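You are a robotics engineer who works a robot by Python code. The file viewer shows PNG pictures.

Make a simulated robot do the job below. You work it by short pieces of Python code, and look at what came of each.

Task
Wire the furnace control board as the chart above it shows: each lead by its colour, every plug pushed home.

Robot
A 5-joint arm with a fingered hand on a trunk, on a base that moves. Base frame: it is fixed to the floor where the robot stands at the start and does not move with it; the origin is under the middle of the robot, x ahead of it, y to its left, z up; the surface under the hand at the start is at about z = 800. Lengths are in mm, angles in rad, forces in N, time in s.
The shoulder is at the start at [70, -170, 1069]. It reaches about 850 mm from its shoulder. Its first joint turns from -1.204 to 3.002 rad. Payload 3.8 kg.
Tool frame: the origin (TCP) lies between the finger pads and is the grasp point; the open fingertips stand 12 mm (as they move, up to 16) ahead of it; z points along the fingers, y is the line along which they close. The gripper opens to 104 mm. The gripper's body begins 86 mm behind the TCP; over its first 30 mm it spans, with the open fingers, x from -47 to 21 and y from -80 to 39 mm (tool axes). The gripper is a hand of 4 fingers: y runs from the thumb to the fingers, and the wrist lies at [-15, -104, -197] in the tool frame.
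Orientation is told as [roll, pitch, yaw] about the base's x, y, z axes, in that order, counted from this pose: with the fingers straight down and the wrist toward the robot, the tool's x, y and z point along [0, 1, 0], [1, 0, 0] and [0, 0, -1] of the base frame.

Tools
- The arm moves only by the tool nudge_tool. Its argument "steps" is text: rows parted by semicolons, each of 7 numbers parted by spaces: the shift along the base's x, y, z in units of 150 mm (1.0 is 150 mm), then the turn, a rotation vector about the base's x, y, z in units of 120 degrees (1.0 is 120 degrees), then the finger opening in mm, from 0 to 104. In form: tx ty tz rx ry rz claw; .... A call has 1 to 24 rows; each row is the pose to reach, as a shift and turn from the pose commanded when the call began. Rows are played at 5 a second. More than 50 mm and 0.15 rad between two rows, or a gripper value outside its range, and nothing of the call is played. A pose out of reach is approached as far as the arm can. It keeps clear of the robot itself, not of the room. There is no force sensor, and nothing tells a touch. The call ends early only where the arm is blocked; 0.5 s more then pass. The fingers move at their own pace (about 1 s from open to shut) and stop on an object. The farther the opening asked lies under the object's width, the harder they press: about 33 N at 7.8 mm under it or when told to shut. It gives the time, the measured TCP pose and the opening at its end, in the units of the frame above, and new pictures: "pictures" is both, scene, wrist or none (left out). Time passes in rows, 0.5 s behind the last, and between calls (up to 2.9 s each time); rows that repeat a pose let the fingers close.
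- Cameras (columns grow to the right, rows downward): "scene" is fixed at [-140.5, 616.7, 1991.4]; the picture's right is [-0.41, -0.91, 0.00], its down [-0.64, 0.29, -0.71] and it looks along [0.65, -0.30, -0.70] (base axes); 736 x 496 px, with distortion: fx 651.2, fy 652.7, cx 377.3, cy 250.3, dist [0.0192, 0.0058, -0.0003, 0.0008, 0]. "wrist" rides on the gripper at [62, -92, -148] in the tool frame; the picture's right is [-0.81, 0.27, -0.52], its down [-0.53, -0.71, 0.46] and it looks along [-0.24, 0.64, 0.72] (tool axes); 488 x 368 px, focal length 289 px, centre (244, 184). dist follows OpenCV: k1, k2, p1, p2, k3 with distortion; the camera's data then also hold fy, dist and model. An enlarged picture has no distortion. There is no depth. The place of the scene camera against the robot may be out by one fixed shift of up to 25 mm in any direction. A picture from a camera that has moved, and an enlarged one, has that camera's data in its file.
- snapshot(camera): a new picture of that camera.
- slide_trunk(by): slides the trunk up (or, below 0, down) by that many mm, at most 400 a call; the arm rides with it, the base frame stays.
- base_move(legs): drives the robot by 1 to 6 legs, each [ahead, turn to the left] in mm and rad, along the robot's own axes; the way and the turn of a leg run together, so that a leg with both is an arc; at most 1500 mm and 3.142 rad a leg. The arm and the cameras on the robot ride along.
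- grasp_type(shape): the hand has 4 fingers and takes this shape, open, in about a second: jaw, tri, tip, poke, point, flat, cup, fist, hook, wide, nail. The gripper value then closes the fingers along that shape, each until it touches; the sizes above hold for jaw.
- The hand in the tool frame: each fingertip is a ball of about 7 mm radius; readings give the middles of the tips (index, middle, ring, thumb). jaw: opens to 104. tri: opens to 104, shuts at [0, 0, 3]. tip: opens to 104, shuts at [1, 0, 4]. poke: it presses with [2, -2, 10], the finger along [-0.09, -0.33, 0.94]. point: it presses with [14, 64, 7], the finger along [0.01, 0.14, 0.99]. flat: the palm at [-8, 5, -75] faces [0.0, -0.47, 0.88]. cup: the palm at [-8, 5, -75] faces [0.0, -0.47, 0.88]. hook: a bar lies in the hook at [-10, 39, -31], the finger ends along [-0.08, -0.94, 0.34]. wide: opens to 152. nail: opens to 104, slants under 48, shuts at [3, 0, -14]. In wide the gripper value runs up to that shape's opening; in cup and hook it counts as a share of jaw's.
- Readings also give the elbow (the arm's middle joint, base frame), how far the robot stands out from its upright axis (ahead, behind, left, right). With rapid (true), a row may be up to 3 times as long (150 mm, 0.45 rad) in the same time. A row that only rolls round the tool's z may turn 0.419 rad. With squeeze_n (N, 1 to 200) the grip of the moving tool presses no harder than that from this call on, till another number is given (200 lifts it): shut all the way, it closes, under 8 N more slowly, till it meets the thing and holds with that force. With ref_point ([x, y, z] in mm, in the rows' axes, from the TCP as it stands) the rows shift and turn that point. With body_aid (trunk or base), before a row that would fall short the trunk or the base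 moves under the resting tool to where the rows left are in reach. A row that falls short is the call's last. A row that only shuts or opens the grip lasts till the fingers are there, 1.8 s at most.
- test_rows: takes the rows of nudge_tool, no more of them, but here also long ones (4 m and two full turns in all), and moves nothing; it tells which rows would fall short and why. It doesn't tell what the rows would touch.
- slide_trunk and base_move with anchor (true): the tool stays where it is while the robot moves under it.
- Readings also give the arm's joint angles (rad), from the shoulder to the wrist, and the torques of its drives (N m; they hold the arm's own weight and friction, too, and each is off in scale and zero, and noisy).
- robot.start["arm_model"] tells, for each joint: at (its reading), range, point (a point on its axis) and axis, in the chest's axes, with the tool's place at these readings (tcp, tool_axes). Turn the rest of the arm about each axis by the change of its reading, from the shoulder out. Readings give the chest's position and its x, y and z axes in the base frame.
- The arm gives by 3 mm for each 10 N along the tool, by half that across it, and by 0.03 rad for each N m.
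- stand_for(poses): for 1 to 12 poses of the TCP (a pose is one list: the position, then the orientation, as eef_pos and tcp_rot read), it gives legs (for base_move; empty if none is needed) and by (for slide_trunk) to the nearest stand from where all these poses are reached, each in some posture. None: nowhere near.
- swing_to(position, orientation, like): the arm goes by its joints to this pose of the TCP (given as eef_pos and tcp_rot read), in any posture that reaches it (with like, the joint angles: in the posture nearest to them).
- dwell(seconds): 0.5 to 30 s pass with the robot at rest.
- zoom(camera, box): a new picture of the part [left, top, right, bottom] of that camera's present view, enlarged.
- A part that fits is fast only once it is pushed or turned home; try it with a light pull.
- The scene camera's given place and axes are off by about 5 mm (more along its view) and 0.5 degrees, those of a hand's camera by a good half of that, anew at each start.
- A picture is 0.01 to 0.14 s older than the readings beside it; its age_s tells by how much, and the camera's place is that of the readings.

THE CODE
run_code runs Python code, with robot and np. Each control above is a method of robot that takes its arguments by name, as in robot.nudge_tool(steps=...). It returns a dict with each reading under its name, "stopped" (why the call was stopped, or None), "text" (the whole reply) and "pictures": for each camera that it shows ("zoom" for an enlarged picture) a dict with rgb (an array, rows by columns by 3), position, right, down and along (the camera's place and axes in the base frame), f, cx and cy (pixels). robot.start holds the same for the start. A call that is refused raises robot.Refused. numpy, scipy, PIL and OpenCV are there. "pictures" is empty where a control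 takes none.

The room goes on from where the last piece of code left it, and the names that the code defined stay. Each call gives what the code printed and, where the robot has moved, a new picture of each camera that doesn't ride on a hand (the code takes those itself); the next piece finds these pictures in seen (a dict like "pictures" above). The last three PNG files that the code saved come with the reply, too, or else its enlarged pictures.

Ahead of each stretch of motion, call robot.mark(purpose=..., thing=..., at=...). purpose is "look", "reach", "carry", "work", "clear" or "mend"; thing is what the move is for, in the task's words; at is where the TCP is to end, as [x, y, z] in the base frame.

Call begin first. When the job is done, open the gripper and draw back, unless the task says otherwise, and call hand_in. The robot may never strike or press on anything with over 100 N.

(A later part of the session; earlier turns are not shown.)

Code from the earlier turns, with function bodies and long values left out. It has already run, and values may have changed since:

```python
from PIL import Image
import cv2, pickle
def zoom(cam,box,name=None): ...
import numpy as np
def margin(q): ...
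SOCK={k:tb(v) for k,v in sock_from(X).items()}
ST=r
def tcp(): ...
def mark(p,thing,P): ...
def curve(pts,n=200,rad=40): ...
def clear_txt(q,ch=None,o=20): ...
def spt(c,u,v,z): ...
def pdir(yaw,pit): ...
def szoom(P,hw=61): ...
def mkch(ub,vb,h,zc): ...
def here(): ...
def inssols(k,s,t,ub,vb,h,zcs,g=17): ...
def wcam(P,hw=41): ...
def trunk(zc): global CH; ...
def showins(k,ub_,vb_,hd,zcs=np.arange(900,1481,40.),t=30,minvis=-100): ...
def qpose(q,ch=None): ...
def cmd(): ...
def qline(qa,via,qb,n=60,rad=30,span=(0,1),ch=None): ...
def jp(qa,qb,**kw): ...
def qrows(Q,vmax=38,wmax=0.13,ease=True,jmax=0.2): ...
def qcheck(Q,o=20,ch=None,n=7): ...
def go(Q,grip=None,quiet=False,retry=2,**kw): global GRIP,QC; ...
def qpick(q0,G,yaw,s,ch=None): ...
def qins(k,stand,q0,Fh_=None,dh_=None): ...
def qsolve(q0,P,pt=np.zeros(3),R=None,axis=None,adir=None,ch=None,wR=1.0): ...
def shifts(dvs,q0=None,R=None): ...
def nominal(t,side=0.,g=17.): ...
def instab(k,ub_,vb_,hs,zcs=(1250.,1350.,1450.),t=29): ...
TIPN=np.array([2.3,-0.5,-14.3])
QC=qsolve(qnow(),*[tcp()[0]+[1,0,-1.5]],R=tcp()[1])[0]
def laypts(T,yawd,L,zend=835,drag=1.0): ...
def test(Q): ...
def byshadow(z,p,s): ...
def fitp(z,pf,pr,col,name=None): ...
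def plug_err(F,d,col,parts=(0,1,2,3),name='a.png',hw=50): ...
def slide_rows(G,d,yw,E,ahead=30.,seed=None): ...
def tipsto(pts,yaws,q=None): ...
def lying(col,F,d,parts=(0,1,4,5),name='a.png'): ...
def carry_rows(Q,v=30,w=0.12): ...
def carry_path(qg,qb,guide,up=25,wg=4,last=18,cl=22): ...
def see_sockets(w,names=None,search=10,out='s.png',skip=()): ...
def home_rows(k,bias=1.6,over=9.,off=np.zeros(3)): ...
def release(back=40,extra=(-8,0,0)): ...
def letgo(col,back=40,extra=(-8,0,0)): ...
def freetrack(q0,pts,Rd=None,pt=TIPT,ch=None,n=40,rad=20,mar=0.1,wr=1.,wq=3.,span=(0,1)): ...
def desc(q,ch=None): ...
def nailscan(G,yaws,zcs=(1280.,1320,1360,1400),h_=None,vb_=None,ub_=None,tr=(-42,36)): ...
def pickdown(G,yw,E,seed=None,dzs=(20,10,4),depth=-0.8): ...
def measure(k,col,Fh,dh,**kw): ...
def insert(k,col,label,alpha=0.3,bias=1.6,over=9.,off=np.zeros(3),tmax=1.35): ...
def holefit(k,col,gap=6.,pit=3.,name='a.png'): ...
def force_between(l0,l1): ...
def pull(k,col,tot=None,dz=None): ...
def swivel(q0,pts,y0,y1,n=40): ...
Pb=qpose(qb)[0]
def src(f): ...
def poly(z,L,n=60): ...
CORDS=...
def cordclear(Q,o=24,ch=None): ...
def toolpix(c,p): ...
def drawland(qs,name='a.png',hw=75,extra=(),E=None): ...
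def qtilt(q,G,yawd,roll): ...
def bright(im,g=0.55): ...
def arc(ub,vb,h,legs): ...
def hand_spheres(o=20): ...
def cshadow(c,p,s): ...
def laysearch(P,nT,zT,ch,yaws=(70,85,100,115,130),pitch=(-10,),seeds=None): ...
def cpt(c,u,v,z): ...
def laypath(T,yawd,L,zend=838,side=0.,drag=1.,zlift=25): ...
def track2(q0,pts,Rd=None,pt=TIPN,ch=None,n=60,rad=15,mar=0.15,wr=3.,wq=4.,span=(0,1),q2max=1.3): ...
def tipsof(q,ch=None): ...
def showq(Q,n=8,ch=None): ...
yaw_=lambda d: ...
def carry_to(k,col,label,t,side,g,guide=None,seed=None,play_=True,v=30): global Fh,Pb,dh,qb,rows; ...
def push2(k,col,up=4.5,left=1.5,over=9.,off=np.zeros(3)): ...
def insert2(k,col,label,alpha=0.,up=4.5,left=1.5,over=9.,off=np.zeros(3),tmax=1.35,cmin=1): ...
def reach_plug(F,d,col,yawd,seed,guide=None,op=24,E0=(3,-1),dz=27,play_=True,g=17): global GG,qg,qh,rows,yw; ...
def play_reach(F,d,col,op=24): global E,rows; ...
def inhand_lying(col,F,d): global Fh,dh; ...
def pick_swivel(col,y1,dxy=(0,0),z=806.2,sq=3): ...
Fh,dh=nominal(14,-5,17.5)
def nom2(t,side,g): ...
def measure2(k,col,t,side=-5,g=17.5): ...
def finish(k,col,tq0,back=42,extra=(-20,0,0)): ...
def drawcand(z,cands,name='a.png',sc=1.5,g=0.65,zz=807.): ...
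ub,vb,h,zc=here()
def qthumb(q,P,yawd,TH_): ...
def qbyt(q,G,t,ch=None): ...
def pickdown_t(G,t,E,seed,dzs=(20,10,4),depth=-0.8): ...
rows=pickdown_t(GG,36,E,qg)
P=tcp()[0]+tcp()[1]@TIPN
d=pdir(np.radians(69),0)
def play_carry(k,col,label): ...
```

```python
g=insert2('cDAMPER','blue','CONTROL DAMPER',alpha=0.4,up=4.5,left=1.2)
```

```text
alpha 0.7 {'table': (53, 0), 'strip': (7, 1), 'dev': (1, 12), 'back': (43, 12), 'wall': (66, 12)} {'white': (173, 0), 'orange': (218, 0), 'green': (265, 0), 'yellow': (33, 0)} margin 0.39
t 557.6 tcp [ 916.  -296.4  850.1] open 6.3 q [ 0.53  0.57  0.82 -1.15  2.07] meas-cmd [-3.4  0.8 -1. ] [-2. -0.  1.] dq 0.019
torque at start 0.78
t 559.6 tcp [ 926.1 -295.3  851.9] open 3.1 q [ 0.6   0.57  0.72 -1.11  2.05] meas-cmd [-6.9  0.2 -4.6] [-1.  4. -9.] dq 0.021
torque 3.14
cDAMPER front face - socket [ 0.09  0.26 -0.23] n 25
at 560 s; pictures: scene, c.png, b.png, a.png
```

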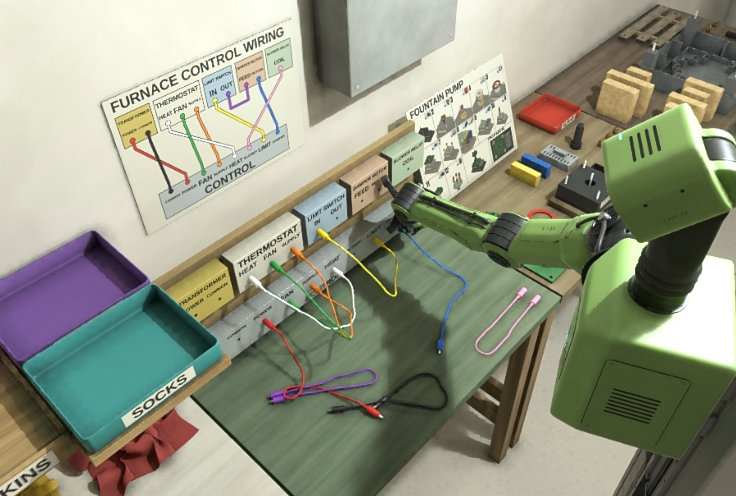

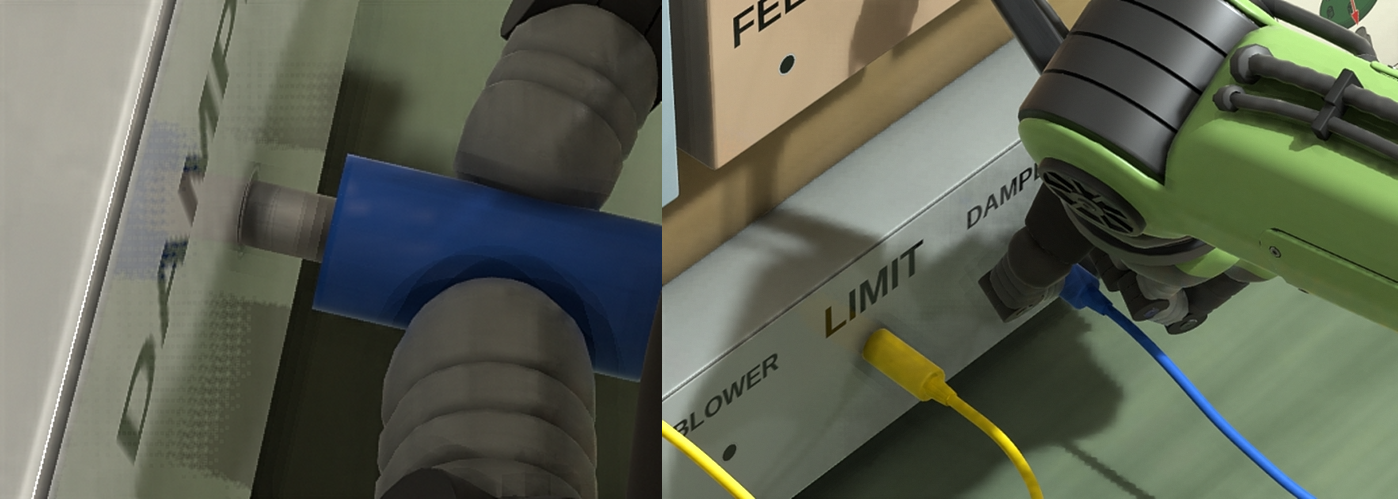

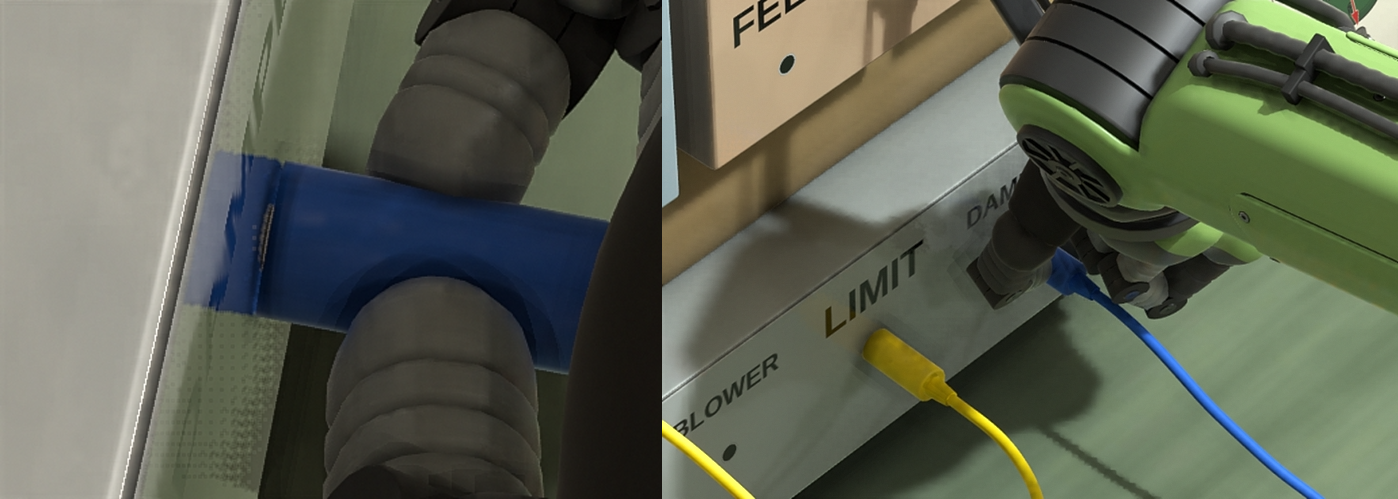

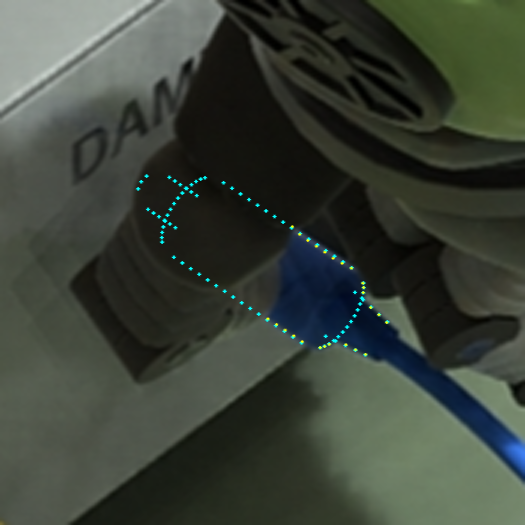

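```python
if finish('cDAMPER','blue',0.78,40,(-12,0,0)):
    ZY=zoom('scene',[390,225,520,365]); Image.fromarray(bright(ZY['rgb'],0.8)).save('a.png')
```

```text
t 560.9 tcp [ 922.  -295.4  853.1] open 4.2 q [ 0.56  0.57  0.8  -1.14  2.06] meas-cmd [0.4 1.2 0.9] [-1. -0.  6.] dq 0.011
cDAMPER front face - socket [ 0.76  0.52 -0.44] n 25
pull torque change -1.42
{'strip': (40, 1), 'dev': (33, 12), 'back': (75, 12), 'pump': (76, 3)} 0.41
t 563.4 tcp [ 888.2 -301.9  886.6] open 23.8 q [ 0.38  0.62  1.15 -1.37  2.15] meas-cmd [-1.9  2.6  0.4] [-1. -4.  2.] dq 0.013
cDAMPER front face - socket [ 0.21  0.21 -0.19] n 31
at 563 s; pictures: scene, c.png, b.png, a.png
```

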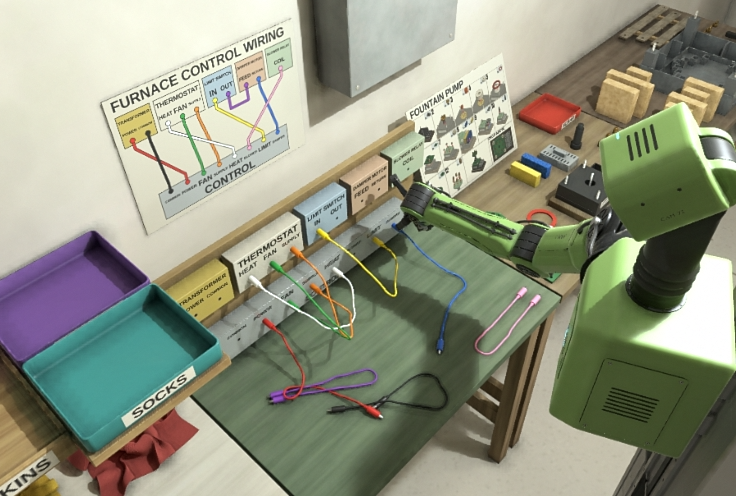

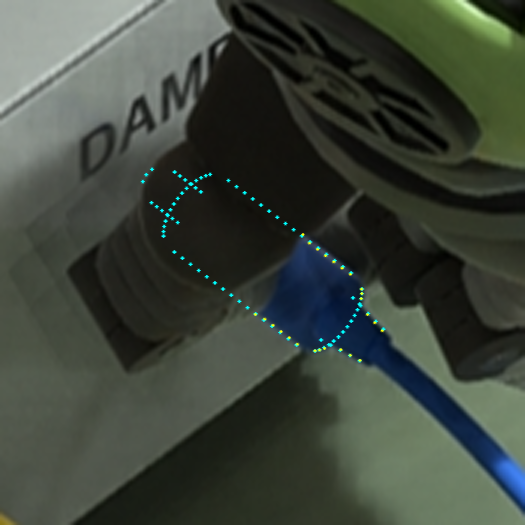

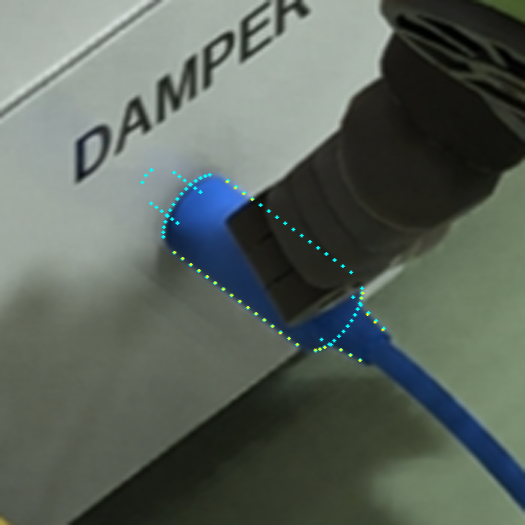

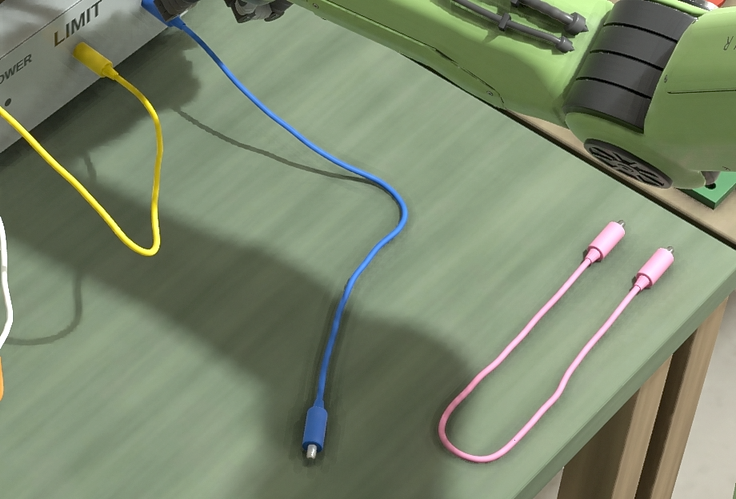

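```python
FB_,dB_,_=fitp(ZY,(312,446),(317,410),'blue','a.png'); y0=yaw_(dB_); GG=FB_-17*dB_; nailscan(GG,[y0,y0-8,y0-15,90,75,70],zcs=(zc,),tr=(-42,42))
C=CORDS['green'].copy(); C[:,1]+=np.linspace(-360,-334,len(C)); CORDS['blue']=C
Fh,dh=nominal(29,-7,17)
for k in ('cBLOWER','FEED','OUT','COIL'):
    S=inssols(k,1,29,ub,vb,h,np.array([zc])); S=S[S[:,2]==0]; q=qins(k,0,S[S[:,3].argmax()][4:]); print(k,cordclear(q,13),cordclear(qins(k,30,q),13))
del CORDS['blue']
CORDS['blueA']=poly(ZY,[(145,0,865),(180,22,865),(240,88,850),(310,147,828),(380,183,806),(404,212,803)],30)
```

```text
F [ 619.075 -105.048  807.582] yaw,pitch [122.6  -0.2] [] sd [0.1  0.12 0.16] [0.3 0.5] n [50] rms 0.53
  yaw122.62413478846752: z1331/t-19a/m0.5/[-0.4  0.4  1.9 -0.9 -0. ]
  yaw114.62413478846752: z1331/t-14a/m0.5/[-0.4  0.4  1.9 -0.9  0.1]
  yaw107.62413478846752: z1331/t-10a/m0.5/[-0.4  0.4  1.9 -1.   0.3]
  yaw90: z1331/t2a/m0.6/[-0.4  0.4  1.9 -1.   0.7]
  yaw75: z1331/t17a/m0.6/[-0.5  0.4  1.9 -0.8  1.1]
  yaw70: z1331/t30a/m0.6/[-0.5  0.5  1.9 -0.6  1.3]
cBLOWER {'white': (40, 0), 'orange': (108, 0), 'green': (161, 0), 'yellow': (6, 0), 'blue': (66, 0)} {'white': (40, 0), 'orange': (108, 0), 'green': (161, 0), 'yellow': (2, 0), 'blue': (59, 0)}
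FEED {'white': (172, 0), 'orange': (177, 0), 'green': (235, 0), 'yellow': (102, 0), 'blue': (0, 0)} {'white': (173, 0), 'orange': (178, 0), 'green': (230, 0), 'yellow': (97, 0), 'blue': (10, 0)}
OUT {'white': (139, 0), 'orange': (101, 0), 'green': (158, 0), 'yellow': (32, 0), 'blue': (76, 0)} {'white': (140, 0), 'orange': (102, 0), 'green': (154, 0), 'yellow': (32, 0), 'blue': (80, 0)}
COIL {'white': (274, 0), 'orange': (286, 0), 'green': (332, 0), 'yellow': (176, 0), 'blue': (59, 0)} {'white': (272, 0), 'orange': (279, 0), 'green': (323, 0), 'yellow': (175, 0), 'blue': (55, 0)}
at 563 s; pictures: a.png
```

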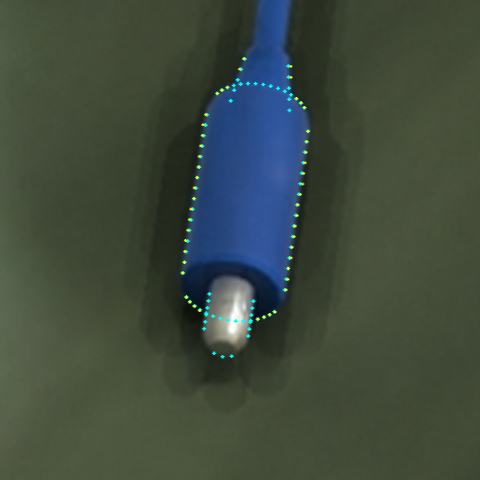

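```python
for vb_ in (100.,150.,198.):
    print('vb',vb_)
    for k in ['OUT','FEED']: instab(k,182.,vb_,(10,16,22,28),zcs=(1330.,1420.),t=22)
```

```text
vb 100.0
OUT      h10: r29 z1420 m0.41 v6 | h16: r24 z1420 m0.53 v6 | h22: r19 z1420 m0.53 v5 | h28: r13 z1420 m0.49 v5
FEED     h10: r23 z1330 m0.44 v6 | h16: r18 z1420 m0.53 v6 | h22: r13 z1420 m0.62 v5 | h28: r6 z1420 m0.58 v4
vb 150.0
OUT      h10: r26 z1420 m0.45 v6 | h16: r21 z1420 m0.58 v6 | h22: r15 z1420 m0.58 v5 | h28: r9 z1420 m0.54 v4
FEED     h10: r19 z1330 m0.51 v6 | h16: r13 z1330 m0.47 v5 | h22: r9 z1420 m0.56 v5 | h28: r3 z1420 m0.63 v-2
vb 198.0
OUT      h10: r21 z1330 m0.46 v6 | h16: r17 z1420 m0.52 v5 | h22: r12 z1420 m0.62 v5 | h28: r5 z1420 m0.60 v-4
FEED     h10: r17 z1330 m0.48 v6 | h16: r10 z1330 m0.55 v2 | h22: r3 z1330 m0.53 v-11 | h28: r-0 z1420 m0.53 v-15
at 563 s; pictures: none, as the robot has not moved
```

```python
reach_plug(FB_,dB_,'blue',112,[-0.4,0.4,1.9,-0.9,0.2],guide=[np.array([790,-265,915.]),np.array([690,-185,890.])],E0=(1,-2))
```

```text
margins [0.76 0.58 0.38 0.55 0.86] clear {'table': (25, 1), 'strip': (40, 1), 'dev': (33, 12), 'back': (75, 12), 'pump': (76, 3)} path [(890, -304, 886), (840, -283, 898), (789, -257, 905), (743, -225, 900), (700, -190, 887), (661, -154, 867), (631, -126, 819)]
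t -12.9 {'white': (138, 82), 'orange': (140, 81), 'green': (155, 80), 'yellow': (56, 0), 'blueA': (31, 0)} down {'white': (139, 0), 'orange': (144, 0), 'green': (164, 0), 'yellow': (95, 0), 'blueA': (167, 0)}
19 ([], 'every row is in reach')
t 568.1 tcp [ 631.4 -124.8  819.5] open 24.1 q [-0.4   0.4   2.04 -1.01  0.23] meas-cmd [-0.3  1.4 -0.1] [ 5. -0.  4.] dq 0.006
F [ 618.389 -104.59   807.704] yaw,pitch [123.    0.5] [] sd [0.13 0.07 0.17] [0.4 0.5] n [43] rms 0.62
reading error [ 0.6 -0.5  0.1] true-cmd [ 0.3  0.9 -0.1]
pick t -12.8
at 568 s; pictures: scene, b.png, a.png
```

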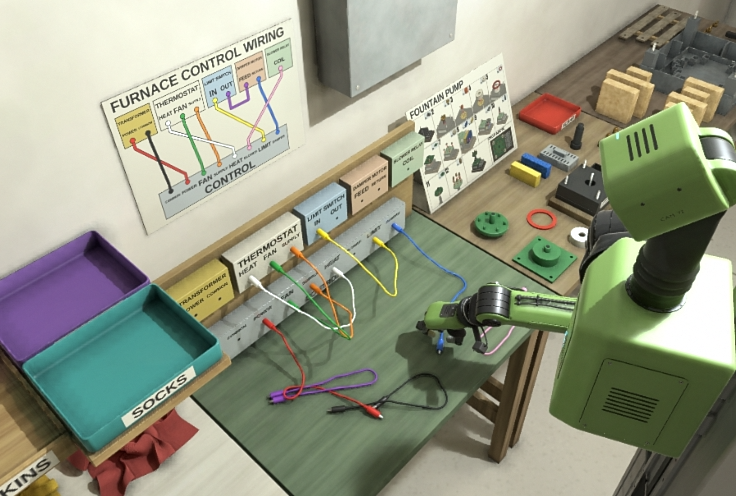

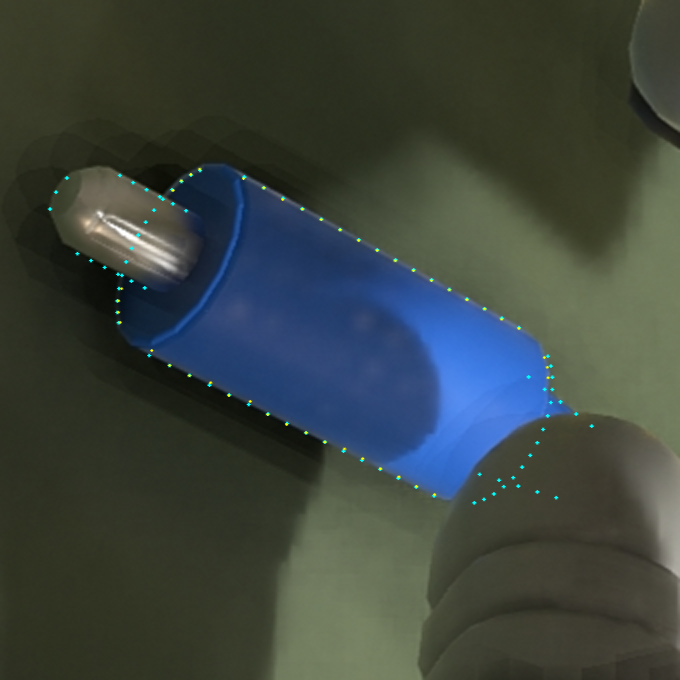

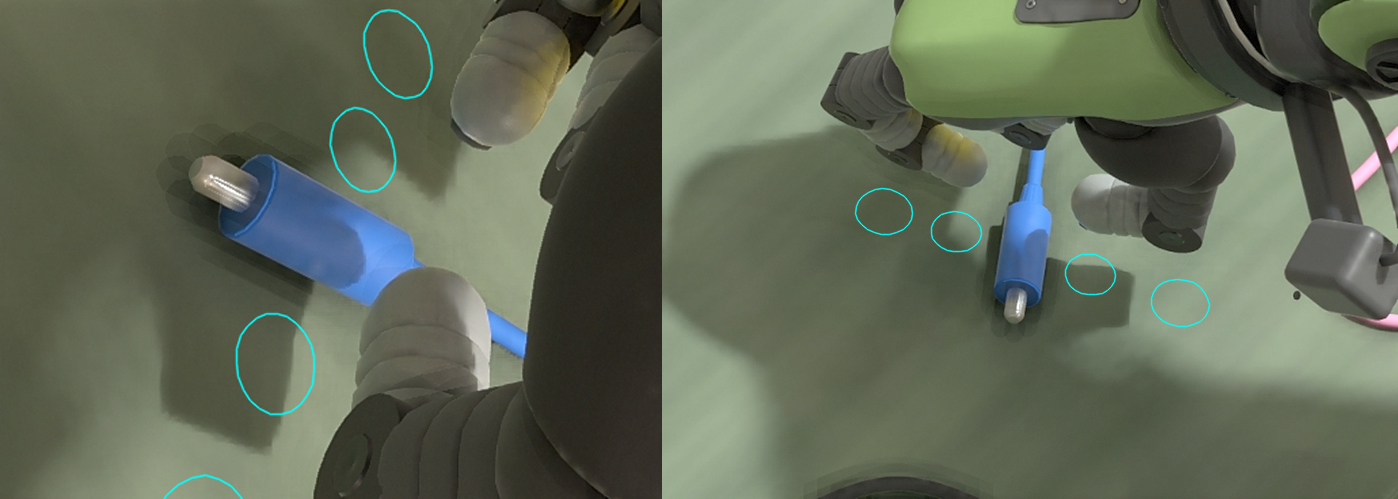

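```python
def swivel_t(q0,pts,t1,n=40):
    R=qpose(q0)[1]; t0=np.degrees(np.arcsin(R[2,0])); q=q0; out=[]
    for P,t in zip(curve(pts,n,25),np.linspace(t0,t1,n)): q,y=qbyt(q,P,t); out.append(q)
    print('swivel ends at yaw',round(y,1),'margin',margin(np.array(out)).min().round(2),cordclear(np.array(out[::4]),13)); return np.array(out),y
def pick_swivel(col,t1,dxy=(0,0),z=806.2,sq=3):
    go(rows,24,quiet=True); go([QC]*4,0,squeeze_n=sq)
    P0=tipsof(QC); Q,y1=swivel_t(QC,[P0,np.r_[P0[:2]+np.array(dxy)*0.15,z],np.r_[P0[:2]+dxy,z]],t1); r=qrows(Q,20,0.115); print(len(r),test(r))
    mark('carry',f'{col} plug',qpose(r[-1])[0]); go(r,0,squeeze_n=sq)
    d=pdir(np.radians(y1+6),0); P=tcp()[0]+tcp()[1]@TIPN; return inhand_lying(col,np.r_[(P+17*d)[:2],807.6],d)
res_=pick_swivel('blue',29,(45,0))
```

```text
t 570.7 tcp [ 630.7 -123.1  792.8] open 11.8 q [-0.39  0.37  1.94 -0.93  0.2 ] meas-cmd [0.2 2.  1. ] [ 7. -7.  1.] dq 0.005
swivel ends at yaw 65.6 margin 0.55 {'white': (140, 2), 'orange': (149, 1), 'green': (168, 0), 'yellow': (65, 9), 'blueA': (126, 9)}
11 ([], 'every row is in reach')
t 573.3 tcp [ 672.7 -116.4  793.3] open 10.0 q [-0.39  0.45  1.79 -0.67  1.34] meas-cmd [-2.8 -0.4  0.7] [ 3.  1. -1.] dq 0.005
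F [ 676.39 -107.12  807.86] yaw,pitch [72.1  0.9] scene off [-1.19  0.57] sd [0.1  0.06 0.15] [0.3 0.5] n [43, 39] rms 0.83
in tool [15.8 -0.5 -7.9]
t,side,grip (np.float64(28.2), np.float64(-6.4), np.float64(-14.8))
at 573 s; pictures: scene, a.png
```

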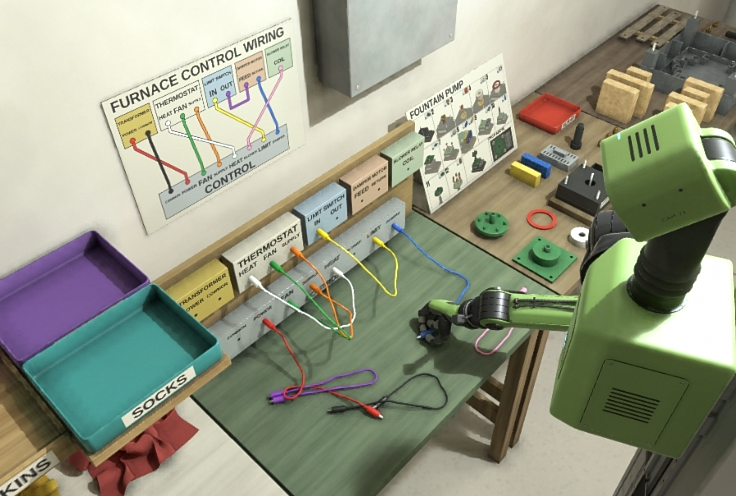

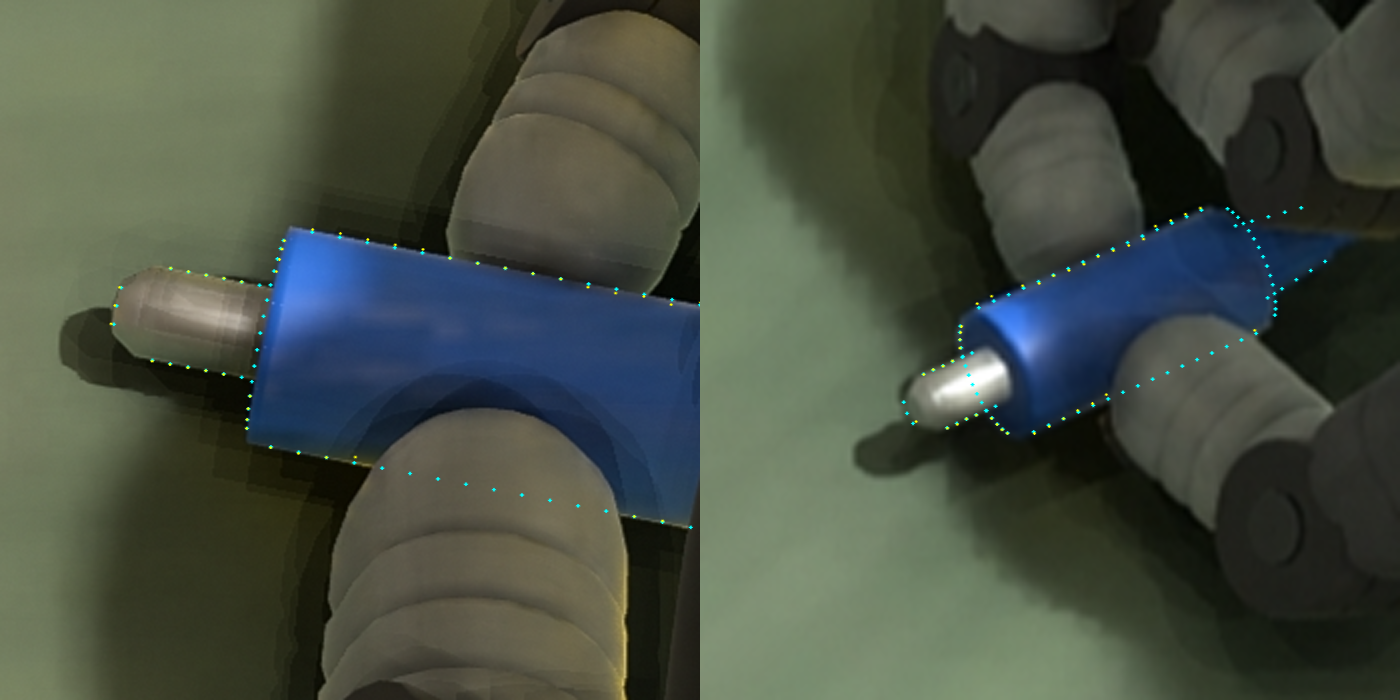

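```python
del CORDS['blueA']
r=carry_to('RETURN','blue','DAMPER MOTOR RETURN',22,-6,15.2,guide=[np.array([700,-165,890.]),np.array([780,-225,975.])])
```

```text
margins [0.75 0.62 0.43 0.16 1.06] clear {'table': (-1, 0), 'dev': (27, 1), 'back': (69, 1), 'wall': (67, 12)} path [(675, -115, 792), (686, -137, 848), (710, -168, 895), (743, -196, 935), (788, -221, 969), (841, -236, 990), (901, -244, 1002)]
[ 902. -245. 1003.] xaz -11 t 20 ytilt -13 q [ 0.61  0.6   1.3  -1.78  1.92] {'white': (142, 4), 'orange': (155, 4), 'green': (189, 5), 'yellow': (56, 6)} flush {'white': (204, 0), 'orange': (232, 0), 'green': (281, 0), 'yellow': (142, 0)}
16 ([], 'every row is in reach')
t 577.2 tcp [ 900.1 -243.8 1003.4] open 6.7 q [ 0.61  0.6   1.31 -1.79  1.92] meas-cmd [-1.8  0.8  0.8] [ 1. -1. -1.] dq 0.012
RETURN off mm [ 2.27 -0.98] score 0.29 dist 174
FEED off mm [ 2.28 -0.95] score 0.2 dist 148
COIL off mm [ 2.23 -0.95] score 0.42 dist 222
pose fix [ 1.94  1.37 -0.55] [0.6 0.4 1. ] rms 0.72 ['RETURN', 'FEED', 'COIL']
F [ 916.25 -246.2  1015.03] yaw,pitch [-1.1  1.1] scene off [-0.68  0.3 ] sd [0.07 0.17 0.5 ] [0.5 1.3] n [51, 23] rms 1.0
in hand [17.95 -0.52 -6.48] t 20.7 side -4.9 grip at -16.5 axis-tips [-0.5  3.3  2.1]
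pin tip - socket [-11.32  -1.52   0.52]  front face - socket [-20.21  -1.35   0.35]
at 578 s; pictures: scene, s.png, a.png
```

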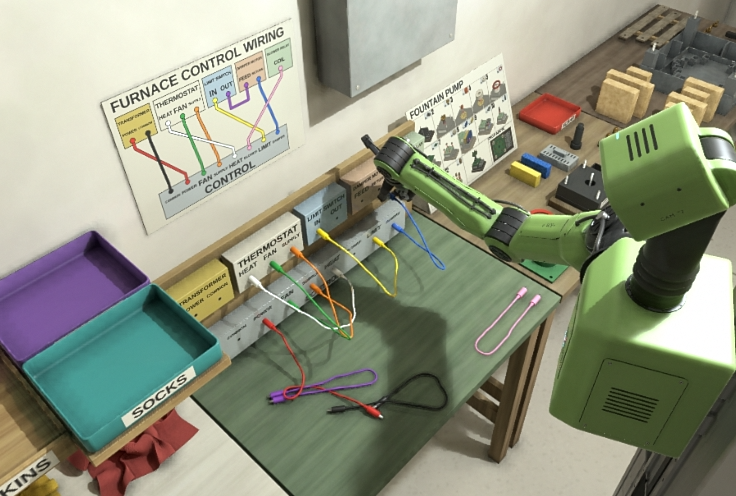

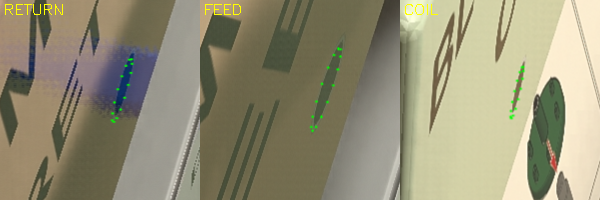

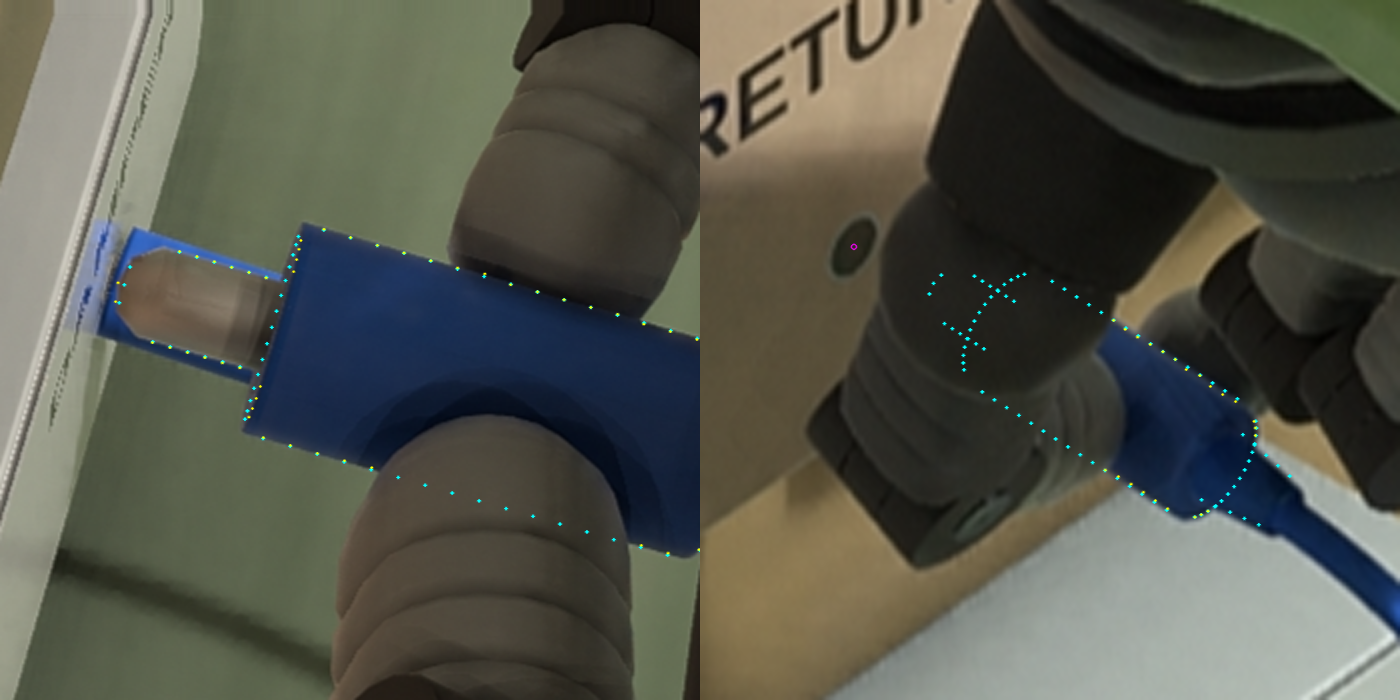

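```python
g=insert2('RETURN','blue','DAMPER MOTOR RETURN',alpha=0.2,up=3.0,left=1.3,over=8.5)
```

```text
alpha 0.2 {'dev': (7, 1), 'back': (49, 1), 'wall': (45, 12)} {'white': (203, 0), 'orange': (232, 0), 'green': (280, 0), 'yellow': (142, 0)} margin 0.23
t 579.6 tcp [ 916.3 -242.2 1002.7] open 7.3 q [ 0.67  0.59  1.21 -1.74  1.88] meas-cmd [-1.   1.1  0.1] [-0. -3. -1.] dq 0.012
torque at start 0.79
t 581.8 tcp [ 923.1 -241.3 1004.2] open 4.6 q [ 0.72  0.58  1.13 -1.72  1.87] meas-cmd [-7.3  0.4 -1.3] [ 0.  6. -7.] dq 0.017
torque 3.09
RETURN front face - socket [ 1.33  0.12 -0.12] n 30
at 582 s; pictures: scene, c.png, b.png, a.png
```

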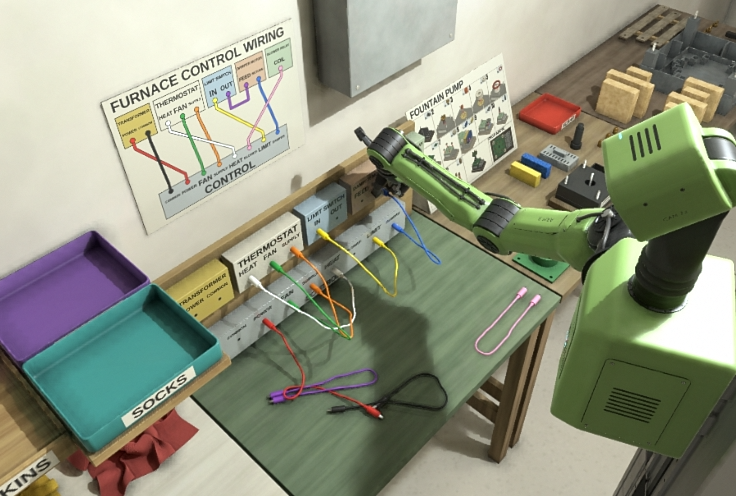

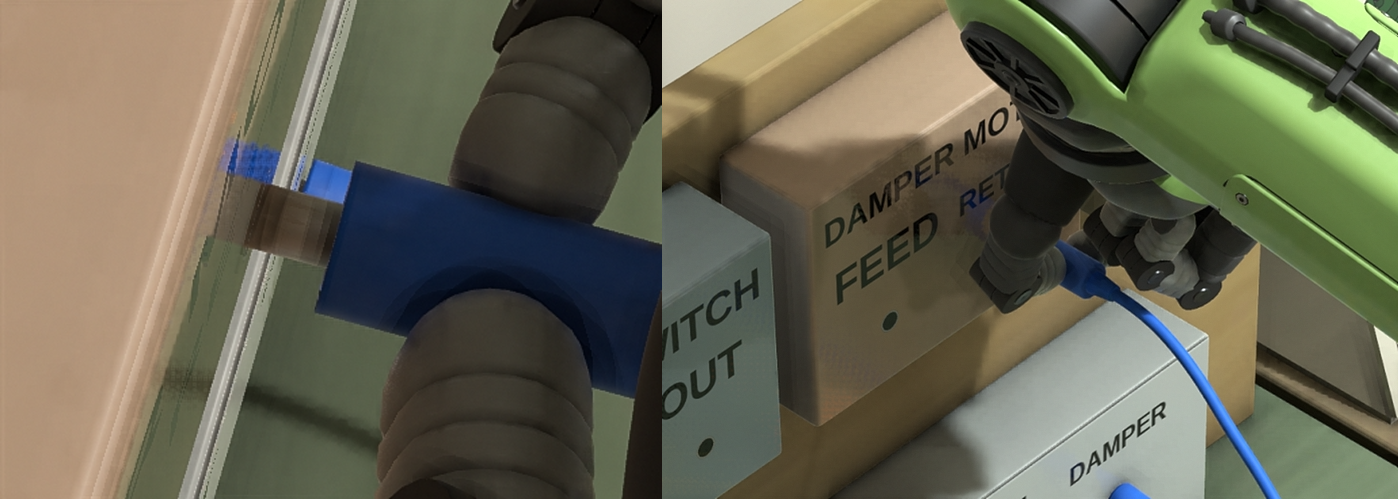

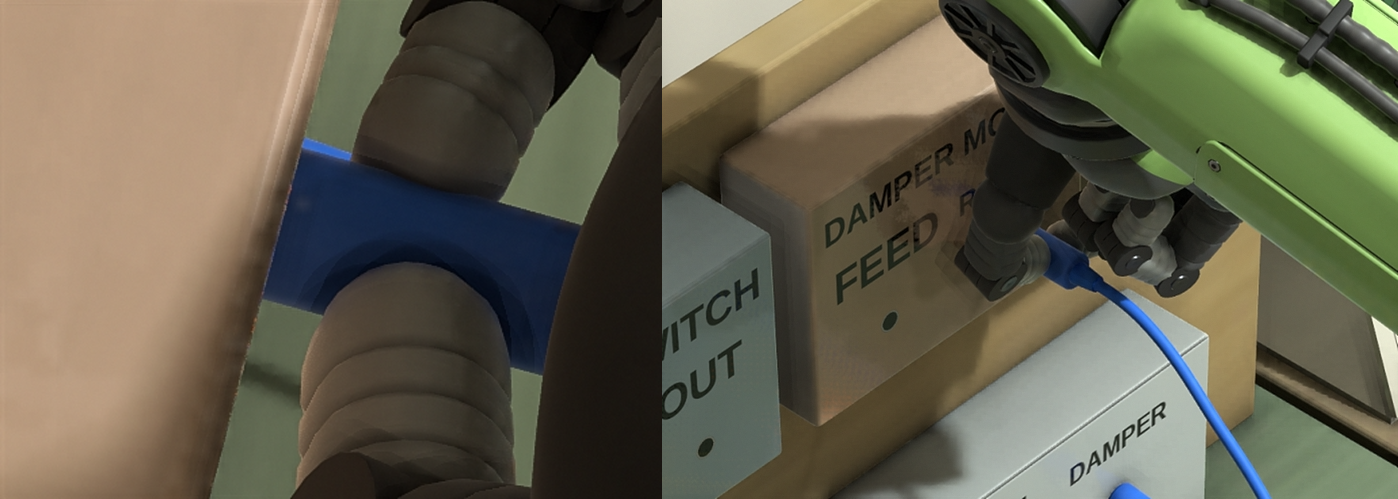

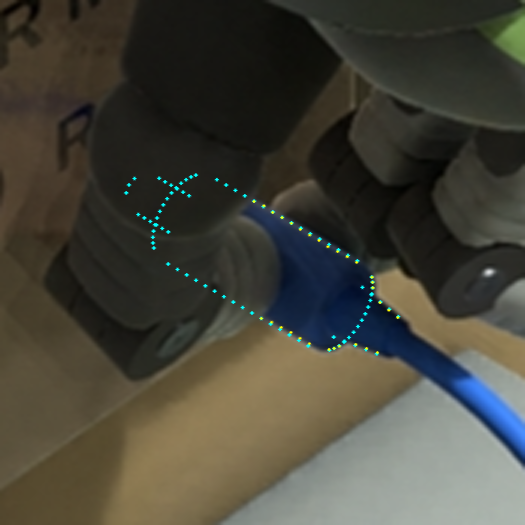

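```python
PH=tcp(); HS=szoom(SOCK['RETURN']+[-45,-30,15],28); HW=wcam(PH[0]+PH[1]@np.array([0,35,-35.]),75); HO=ST['opening']; HF=np.array(ST['fingertips'])
Image.fromarray(np.hstack([cv2.resize(bright(HS['rgb'],0.55),None,fx=1.0,fy=1.0),cv2.resize(bright(HW['rgb'],0.55),(662,499))])).save('d.png')
ok=finish('RETURN','blue',0.79,42,(-20,0,0)); print(ok)
ZL=zoom('scene',[370,175,550,365]); Image.fromarray(ZL['rgb']).save('a.png'); Image.open('d.png').save('c.png')
```

```text
t 583.1 tcp [ 919.4 -240.9 1002.4] open 6.3 q [ 0.69  0.59  1.18 -1.74  1.87] meas-cmd [ 0.8  1.8 -2.1] [ 0. -2.  4.] dq 0.003
RETURN front face - socket [ 1.75  0.25 -0.24] n 29
pull torque change -1.41
{'dev': (45, 1), 'ebox': (79, 9)} 0.1
t 585.1 tcp [ 881.8 -250.8 1043.2] open 24.6 q [ 0.58  0.65  1.47 -1.91  1.88] meas-cmd [-2.   0.5  0.3] [ 0. -1. -5.] dq 0.008
RETURN front face - socket [ 1.29  0.13 -0.14] n 38
True
at 585 s; pictures: scene, b.png, a.png, c.png
```

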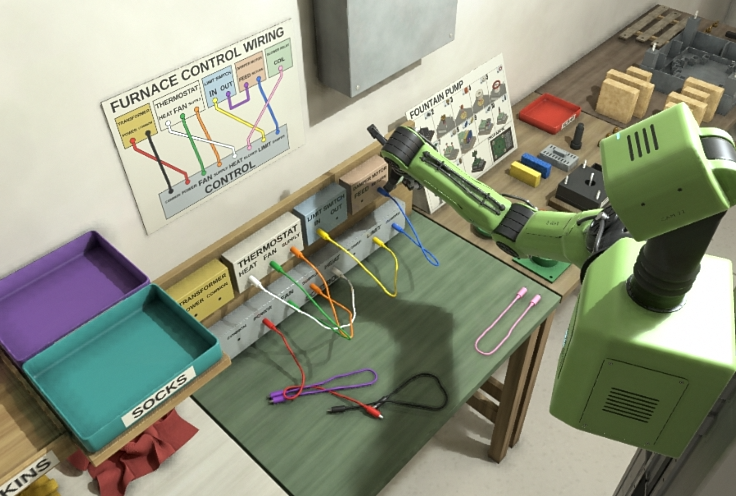

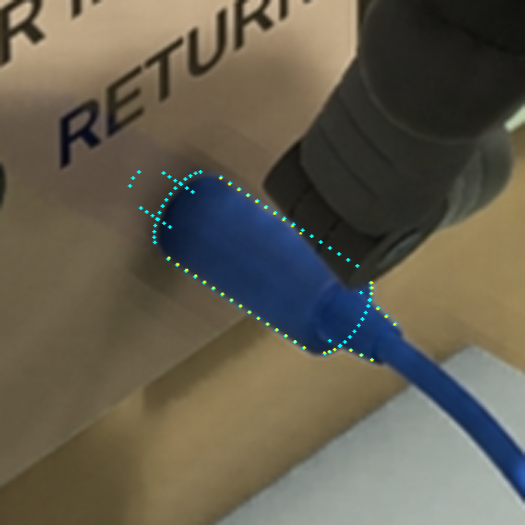

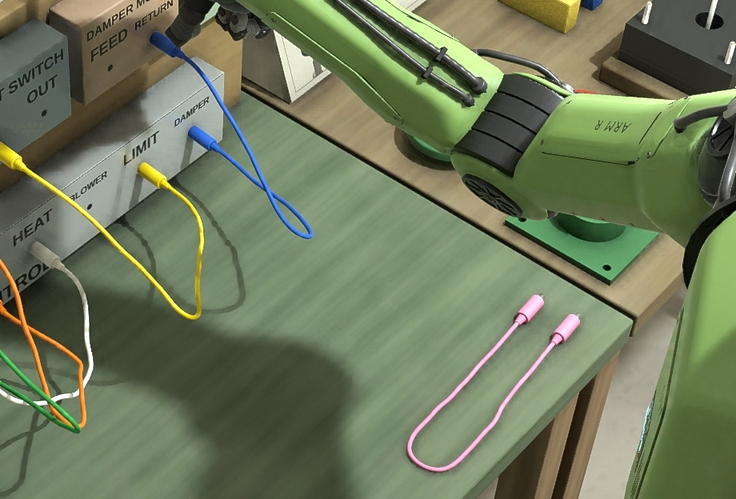

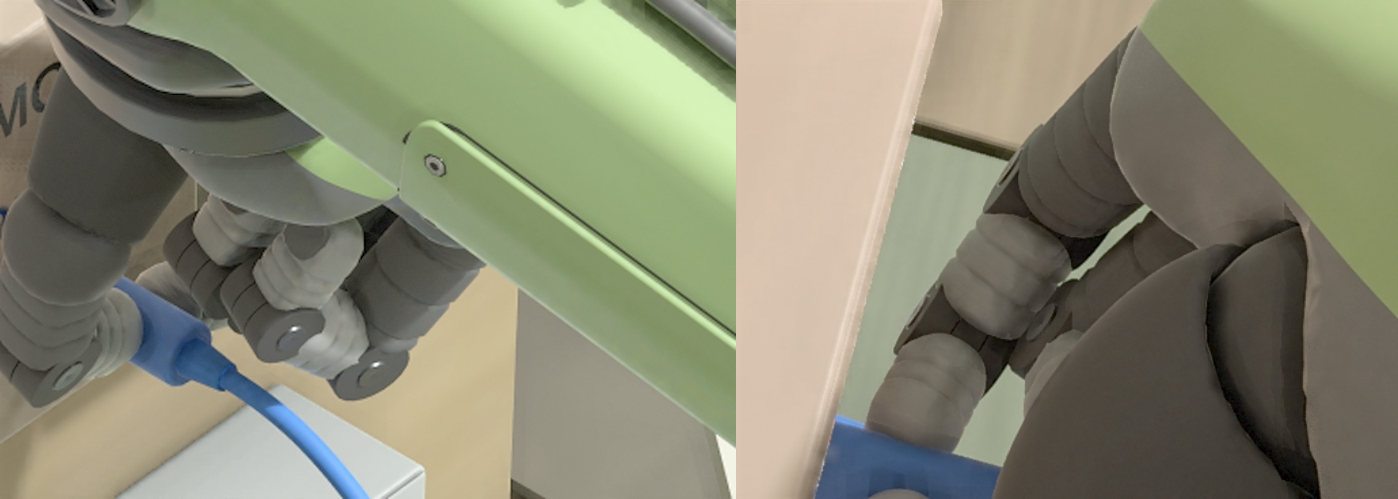

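```python
CORDS['blue']=poly(ZL,[(153,38,1015),(188,60,1014),(215,90,1003),(240,135,975),(265,185,935),(285,220,903),(305,237,882),(309,228,872),(290,205,866),(255,181,864),(220,152,865),(192,131,865)])
print(CORDS['blue'][::6].round(0).astype(int).tolist(),np.linalg.norm(np.diff(CORDS['blue'],axis=0),axis=1).sum())
ZK=zoom('scene',[464,322,516,364]); Image.fromarray(ZK['rgb']).save('a.png')
for k in ('cBLOWER','COIL'): print(k); showins(k,ub,vb,np.degrees(h),zcs=np.array([1330.,1360,1390,1420]),t=28 if k[0]=='c' else 22)
nailscan([567,-168],[135,145,152,160],zcs=(1330.,1390.),tr=(-45,42))
```

```text
[[936, -243, 1015], [891, -242, 1013], [849, -237, 997], [815, -232, 968], [788, -232, 933], [762, -239, 896], [767, -268, 872], [809, -284, 866], [854, -288, 864], [899, -293, 865]] 443.7727185013394
cBLOWER
   zc 1330 roll 25 br 0 mar 0.56 [ 0.54  0.4   0.98 -1.24  2.08] vis [1, -1, 6] {'table': 49, 'dev': 11}
   zc 1360 roll 26 br 0 mar 0.46 [ 0.56  0.38  0.85 -1.12  2.09] vis [1, 0, 6] {'table': 48, 'dev': 11}
   zc 1390 roll 27 br 0 mar 0.28 [ 0.61  0.37  0.66 -0.97  2.08] vis [0, 0, 6] {'table': 47, 'dev': 11}
COIL
   zc 1330 roll 4 br 0 mar 0.48 [ 0.58  0.75  1.14 -1.53  1.76] vis [-2, -2, 5] {'dev': 10}
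   zc 1360 roll 5 br 0 mar 0.55 [ 0.57  0.73  1.07 -1.45  1.78] vis [-2, -2, 5] {'dev': 10}
   zc 1390 roll 6 br 0 mar 0.62 [ 0.56  0.7   0.99 -1.37  1.8 ] vis [-1, -2, 5] {'dev': 10}
   zc 1420 roll 7 br 0 mar 0.52 [ 0.57  0.68  0.89 -1.27  1.81] vis [0, -1, 5] {'dev': 10}
  yaw135: z1330/t-24a/m0.5/[-0.7  0.5  2.  -0.6 -0. ] z1390/t-25a/m0.6/[-0.6  0.4  1.8 -0.4 -0.2]
  yaw145: z1330/t-30a/m0.4/[-0.7  0.5  2.  -0.5 -0.2] z1390/t-32a/m0.5/[-0.6  0.4  1.8 -0.3 -0.4]
  yaw152: z1330/t-35a/m0.4/[-0.7  0.6  2.  -0.4 -0.3] z1390/t-39a/m0.5/[-0.6  0.4  1.7 -0.2 -0.5]
  yaw160: z1330/t-42a/m0.4/[-0.8  0.6  1.9 -0.2 -0.5]
at 585 s; pictures: a.png
```

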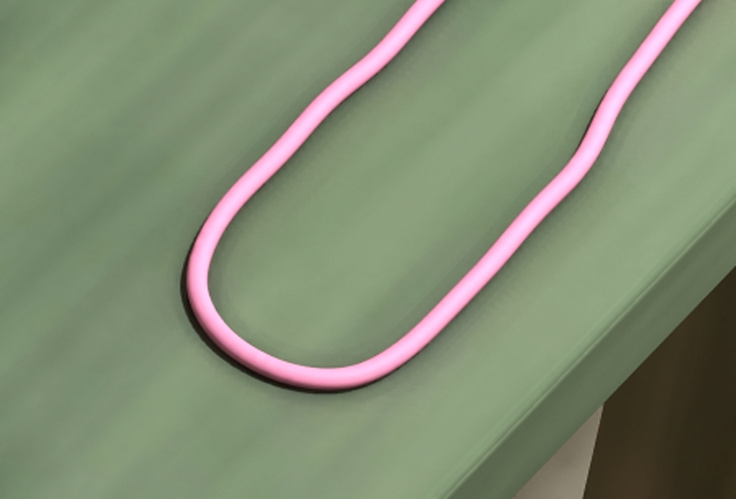

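```python
PK=np.array([spt(ZK,*p,802.8) for p in [(285,148),(245,188),(215,222),(199,258),(198,295),(215,330),(250,357),(290,373),(330,379),(375,368),(415,340),(460,295)]]); print(PK[:,:2].round(1).tolist())
d_=np.diff(PK[:,:2],axis=0); print(np.degrees(np.arctan2(d_[:,1],d_[:,0])).round(0))
ch3=mkch(ub,vb,h,1380.); GP=np.r_[(PK[3][:2]*0.3+PK[4][:2]*0.7),806.5]; print(GP)
qg,t=qpick(np.array([-0.6,0.4,1.8,-0.3,-0.4]),GP+[0,-1,0],np.radians(149),1,ch3); print(t,desc(qg,ch3),margin(qg),clear_txt(qg,ch3,18))
q0=QC; qh=qsolve(qg,qpose(qg,ch3)[0]+[0,0,26],R=qpose(qg,ch3)[1],ch=ch3)[0]; qh2=qsolve(qh,qpose(qh,ch3)[0]+[0,0,30],R=qpose(qg,ch3)[1],ch=ch3)[0]
Q=np.vstack([jp(QC,qh2,guide=[np.array([760,-225,1070.]),np.array([640,-190,960.])],wg=1.5,o=20,cl=28,ch=ch3),qline(qh2,[],qh,n=6,ch=ch3)]); qcheck(Q,o=20,ch=ch3); print(cordclear(Q[::2],20,ch3),clear_txt(QC,ch3,24)); rows=qrows(Q,40,0.145); print(len(rows))
```

```text
[[576.5, -212.1], [576.3, -199.0], [575.6, -188.4], [572.6, -179.4], [567.3, -172.2], [560.0, -167.8], [551.3, -167.3], [543.5, -169.4], [537.1, -173.5], [532.4, -181.4], [530.8, -191.9], [530.8, -206.4]]
[  91.   94.  108.  126.  149.  176. -164. -148. -121.  -99.  -90.]
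[ 568.91  -174.365  806.5  ]
-35.37573916035811 [ 578. -180.  796.] xaz 149 t -35 ytilt 0 q [-0.65  0.44  1.77 -0.26 -0.4 ] 0.5025555490037587 {'table': (-1, 0)}
margins [0.41 0.68 0.25 0.1  1.12] clear {'table': (25, 0), 'dev': (46, 1), 'ebox': (52, 9)} path [(883, -251, 1092), (818, -236, 1074), (754, -220, 1047), (699, -205, 1006), (651, -192, 955), (610, -183, 899), (577, -180, 822)]
{'white': (208, 63), 'orange': (208, 64), 'green': (218, 66), 'yellow': (134, 60), 'blue': (84, 1)} {'dev': (46, 1), 'ebox': (52, 9)}
22
at 585 s; pictures: none, as the robot has not moved
```

```python
GP=np.array([564.0,-169.8,806.5]); mark('reach','pink lead',GP+[9,-5,-10])
trunk(1380.); ub,vb,h,zc=here()
qg,t=qpick(qg,GP+[0,-1,0],np.radians(149),1); qh=shifts([[0,0,26]],qg)[0]; qh2=shifts([[0,0,30]],qh)[0]
Q=np.vstack([jp(QC,qh2,guide=[np.array([760,-225,1070.]),np.array([640,-190,960.])],wg=1.5,o=20,cl=28),qline(qh2,[],qh,n=6)]); rows=qrows(Q,40,0.145); r=test(rows[:24]); print(len(rows),r)
if not r[0] and go(rows,20):
    E=tcp()[0]-cmd()[0]; rows,t=pickdown(GP,np.radians(149),E,dzs=(17,8,2.5),depth=-0.3); drawland([rows[-1]],E=E,extra=list(PK))
```

```text
t 586.3 stopped: None | tcp [ 882.282 -252.102 1091.5  ] open 24.6 | q [ 0.583  0.649  1.47  -1.911  1.883] | chest [ 178.505    1.616 1380.   ] h 23.63
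22 ([], 'every row is in reach')
t 591.1 tcp [ 574.  -175.1  819.6] open 19.9 q [-0.69  0.48  1.88 -0.35 -0.36] meas-cmd [ 1.1  0.5 -2.5] [-1. -1. -4.] dq 0.009
pick t -35.1
at 591 s; pictures: scene, a.png
```

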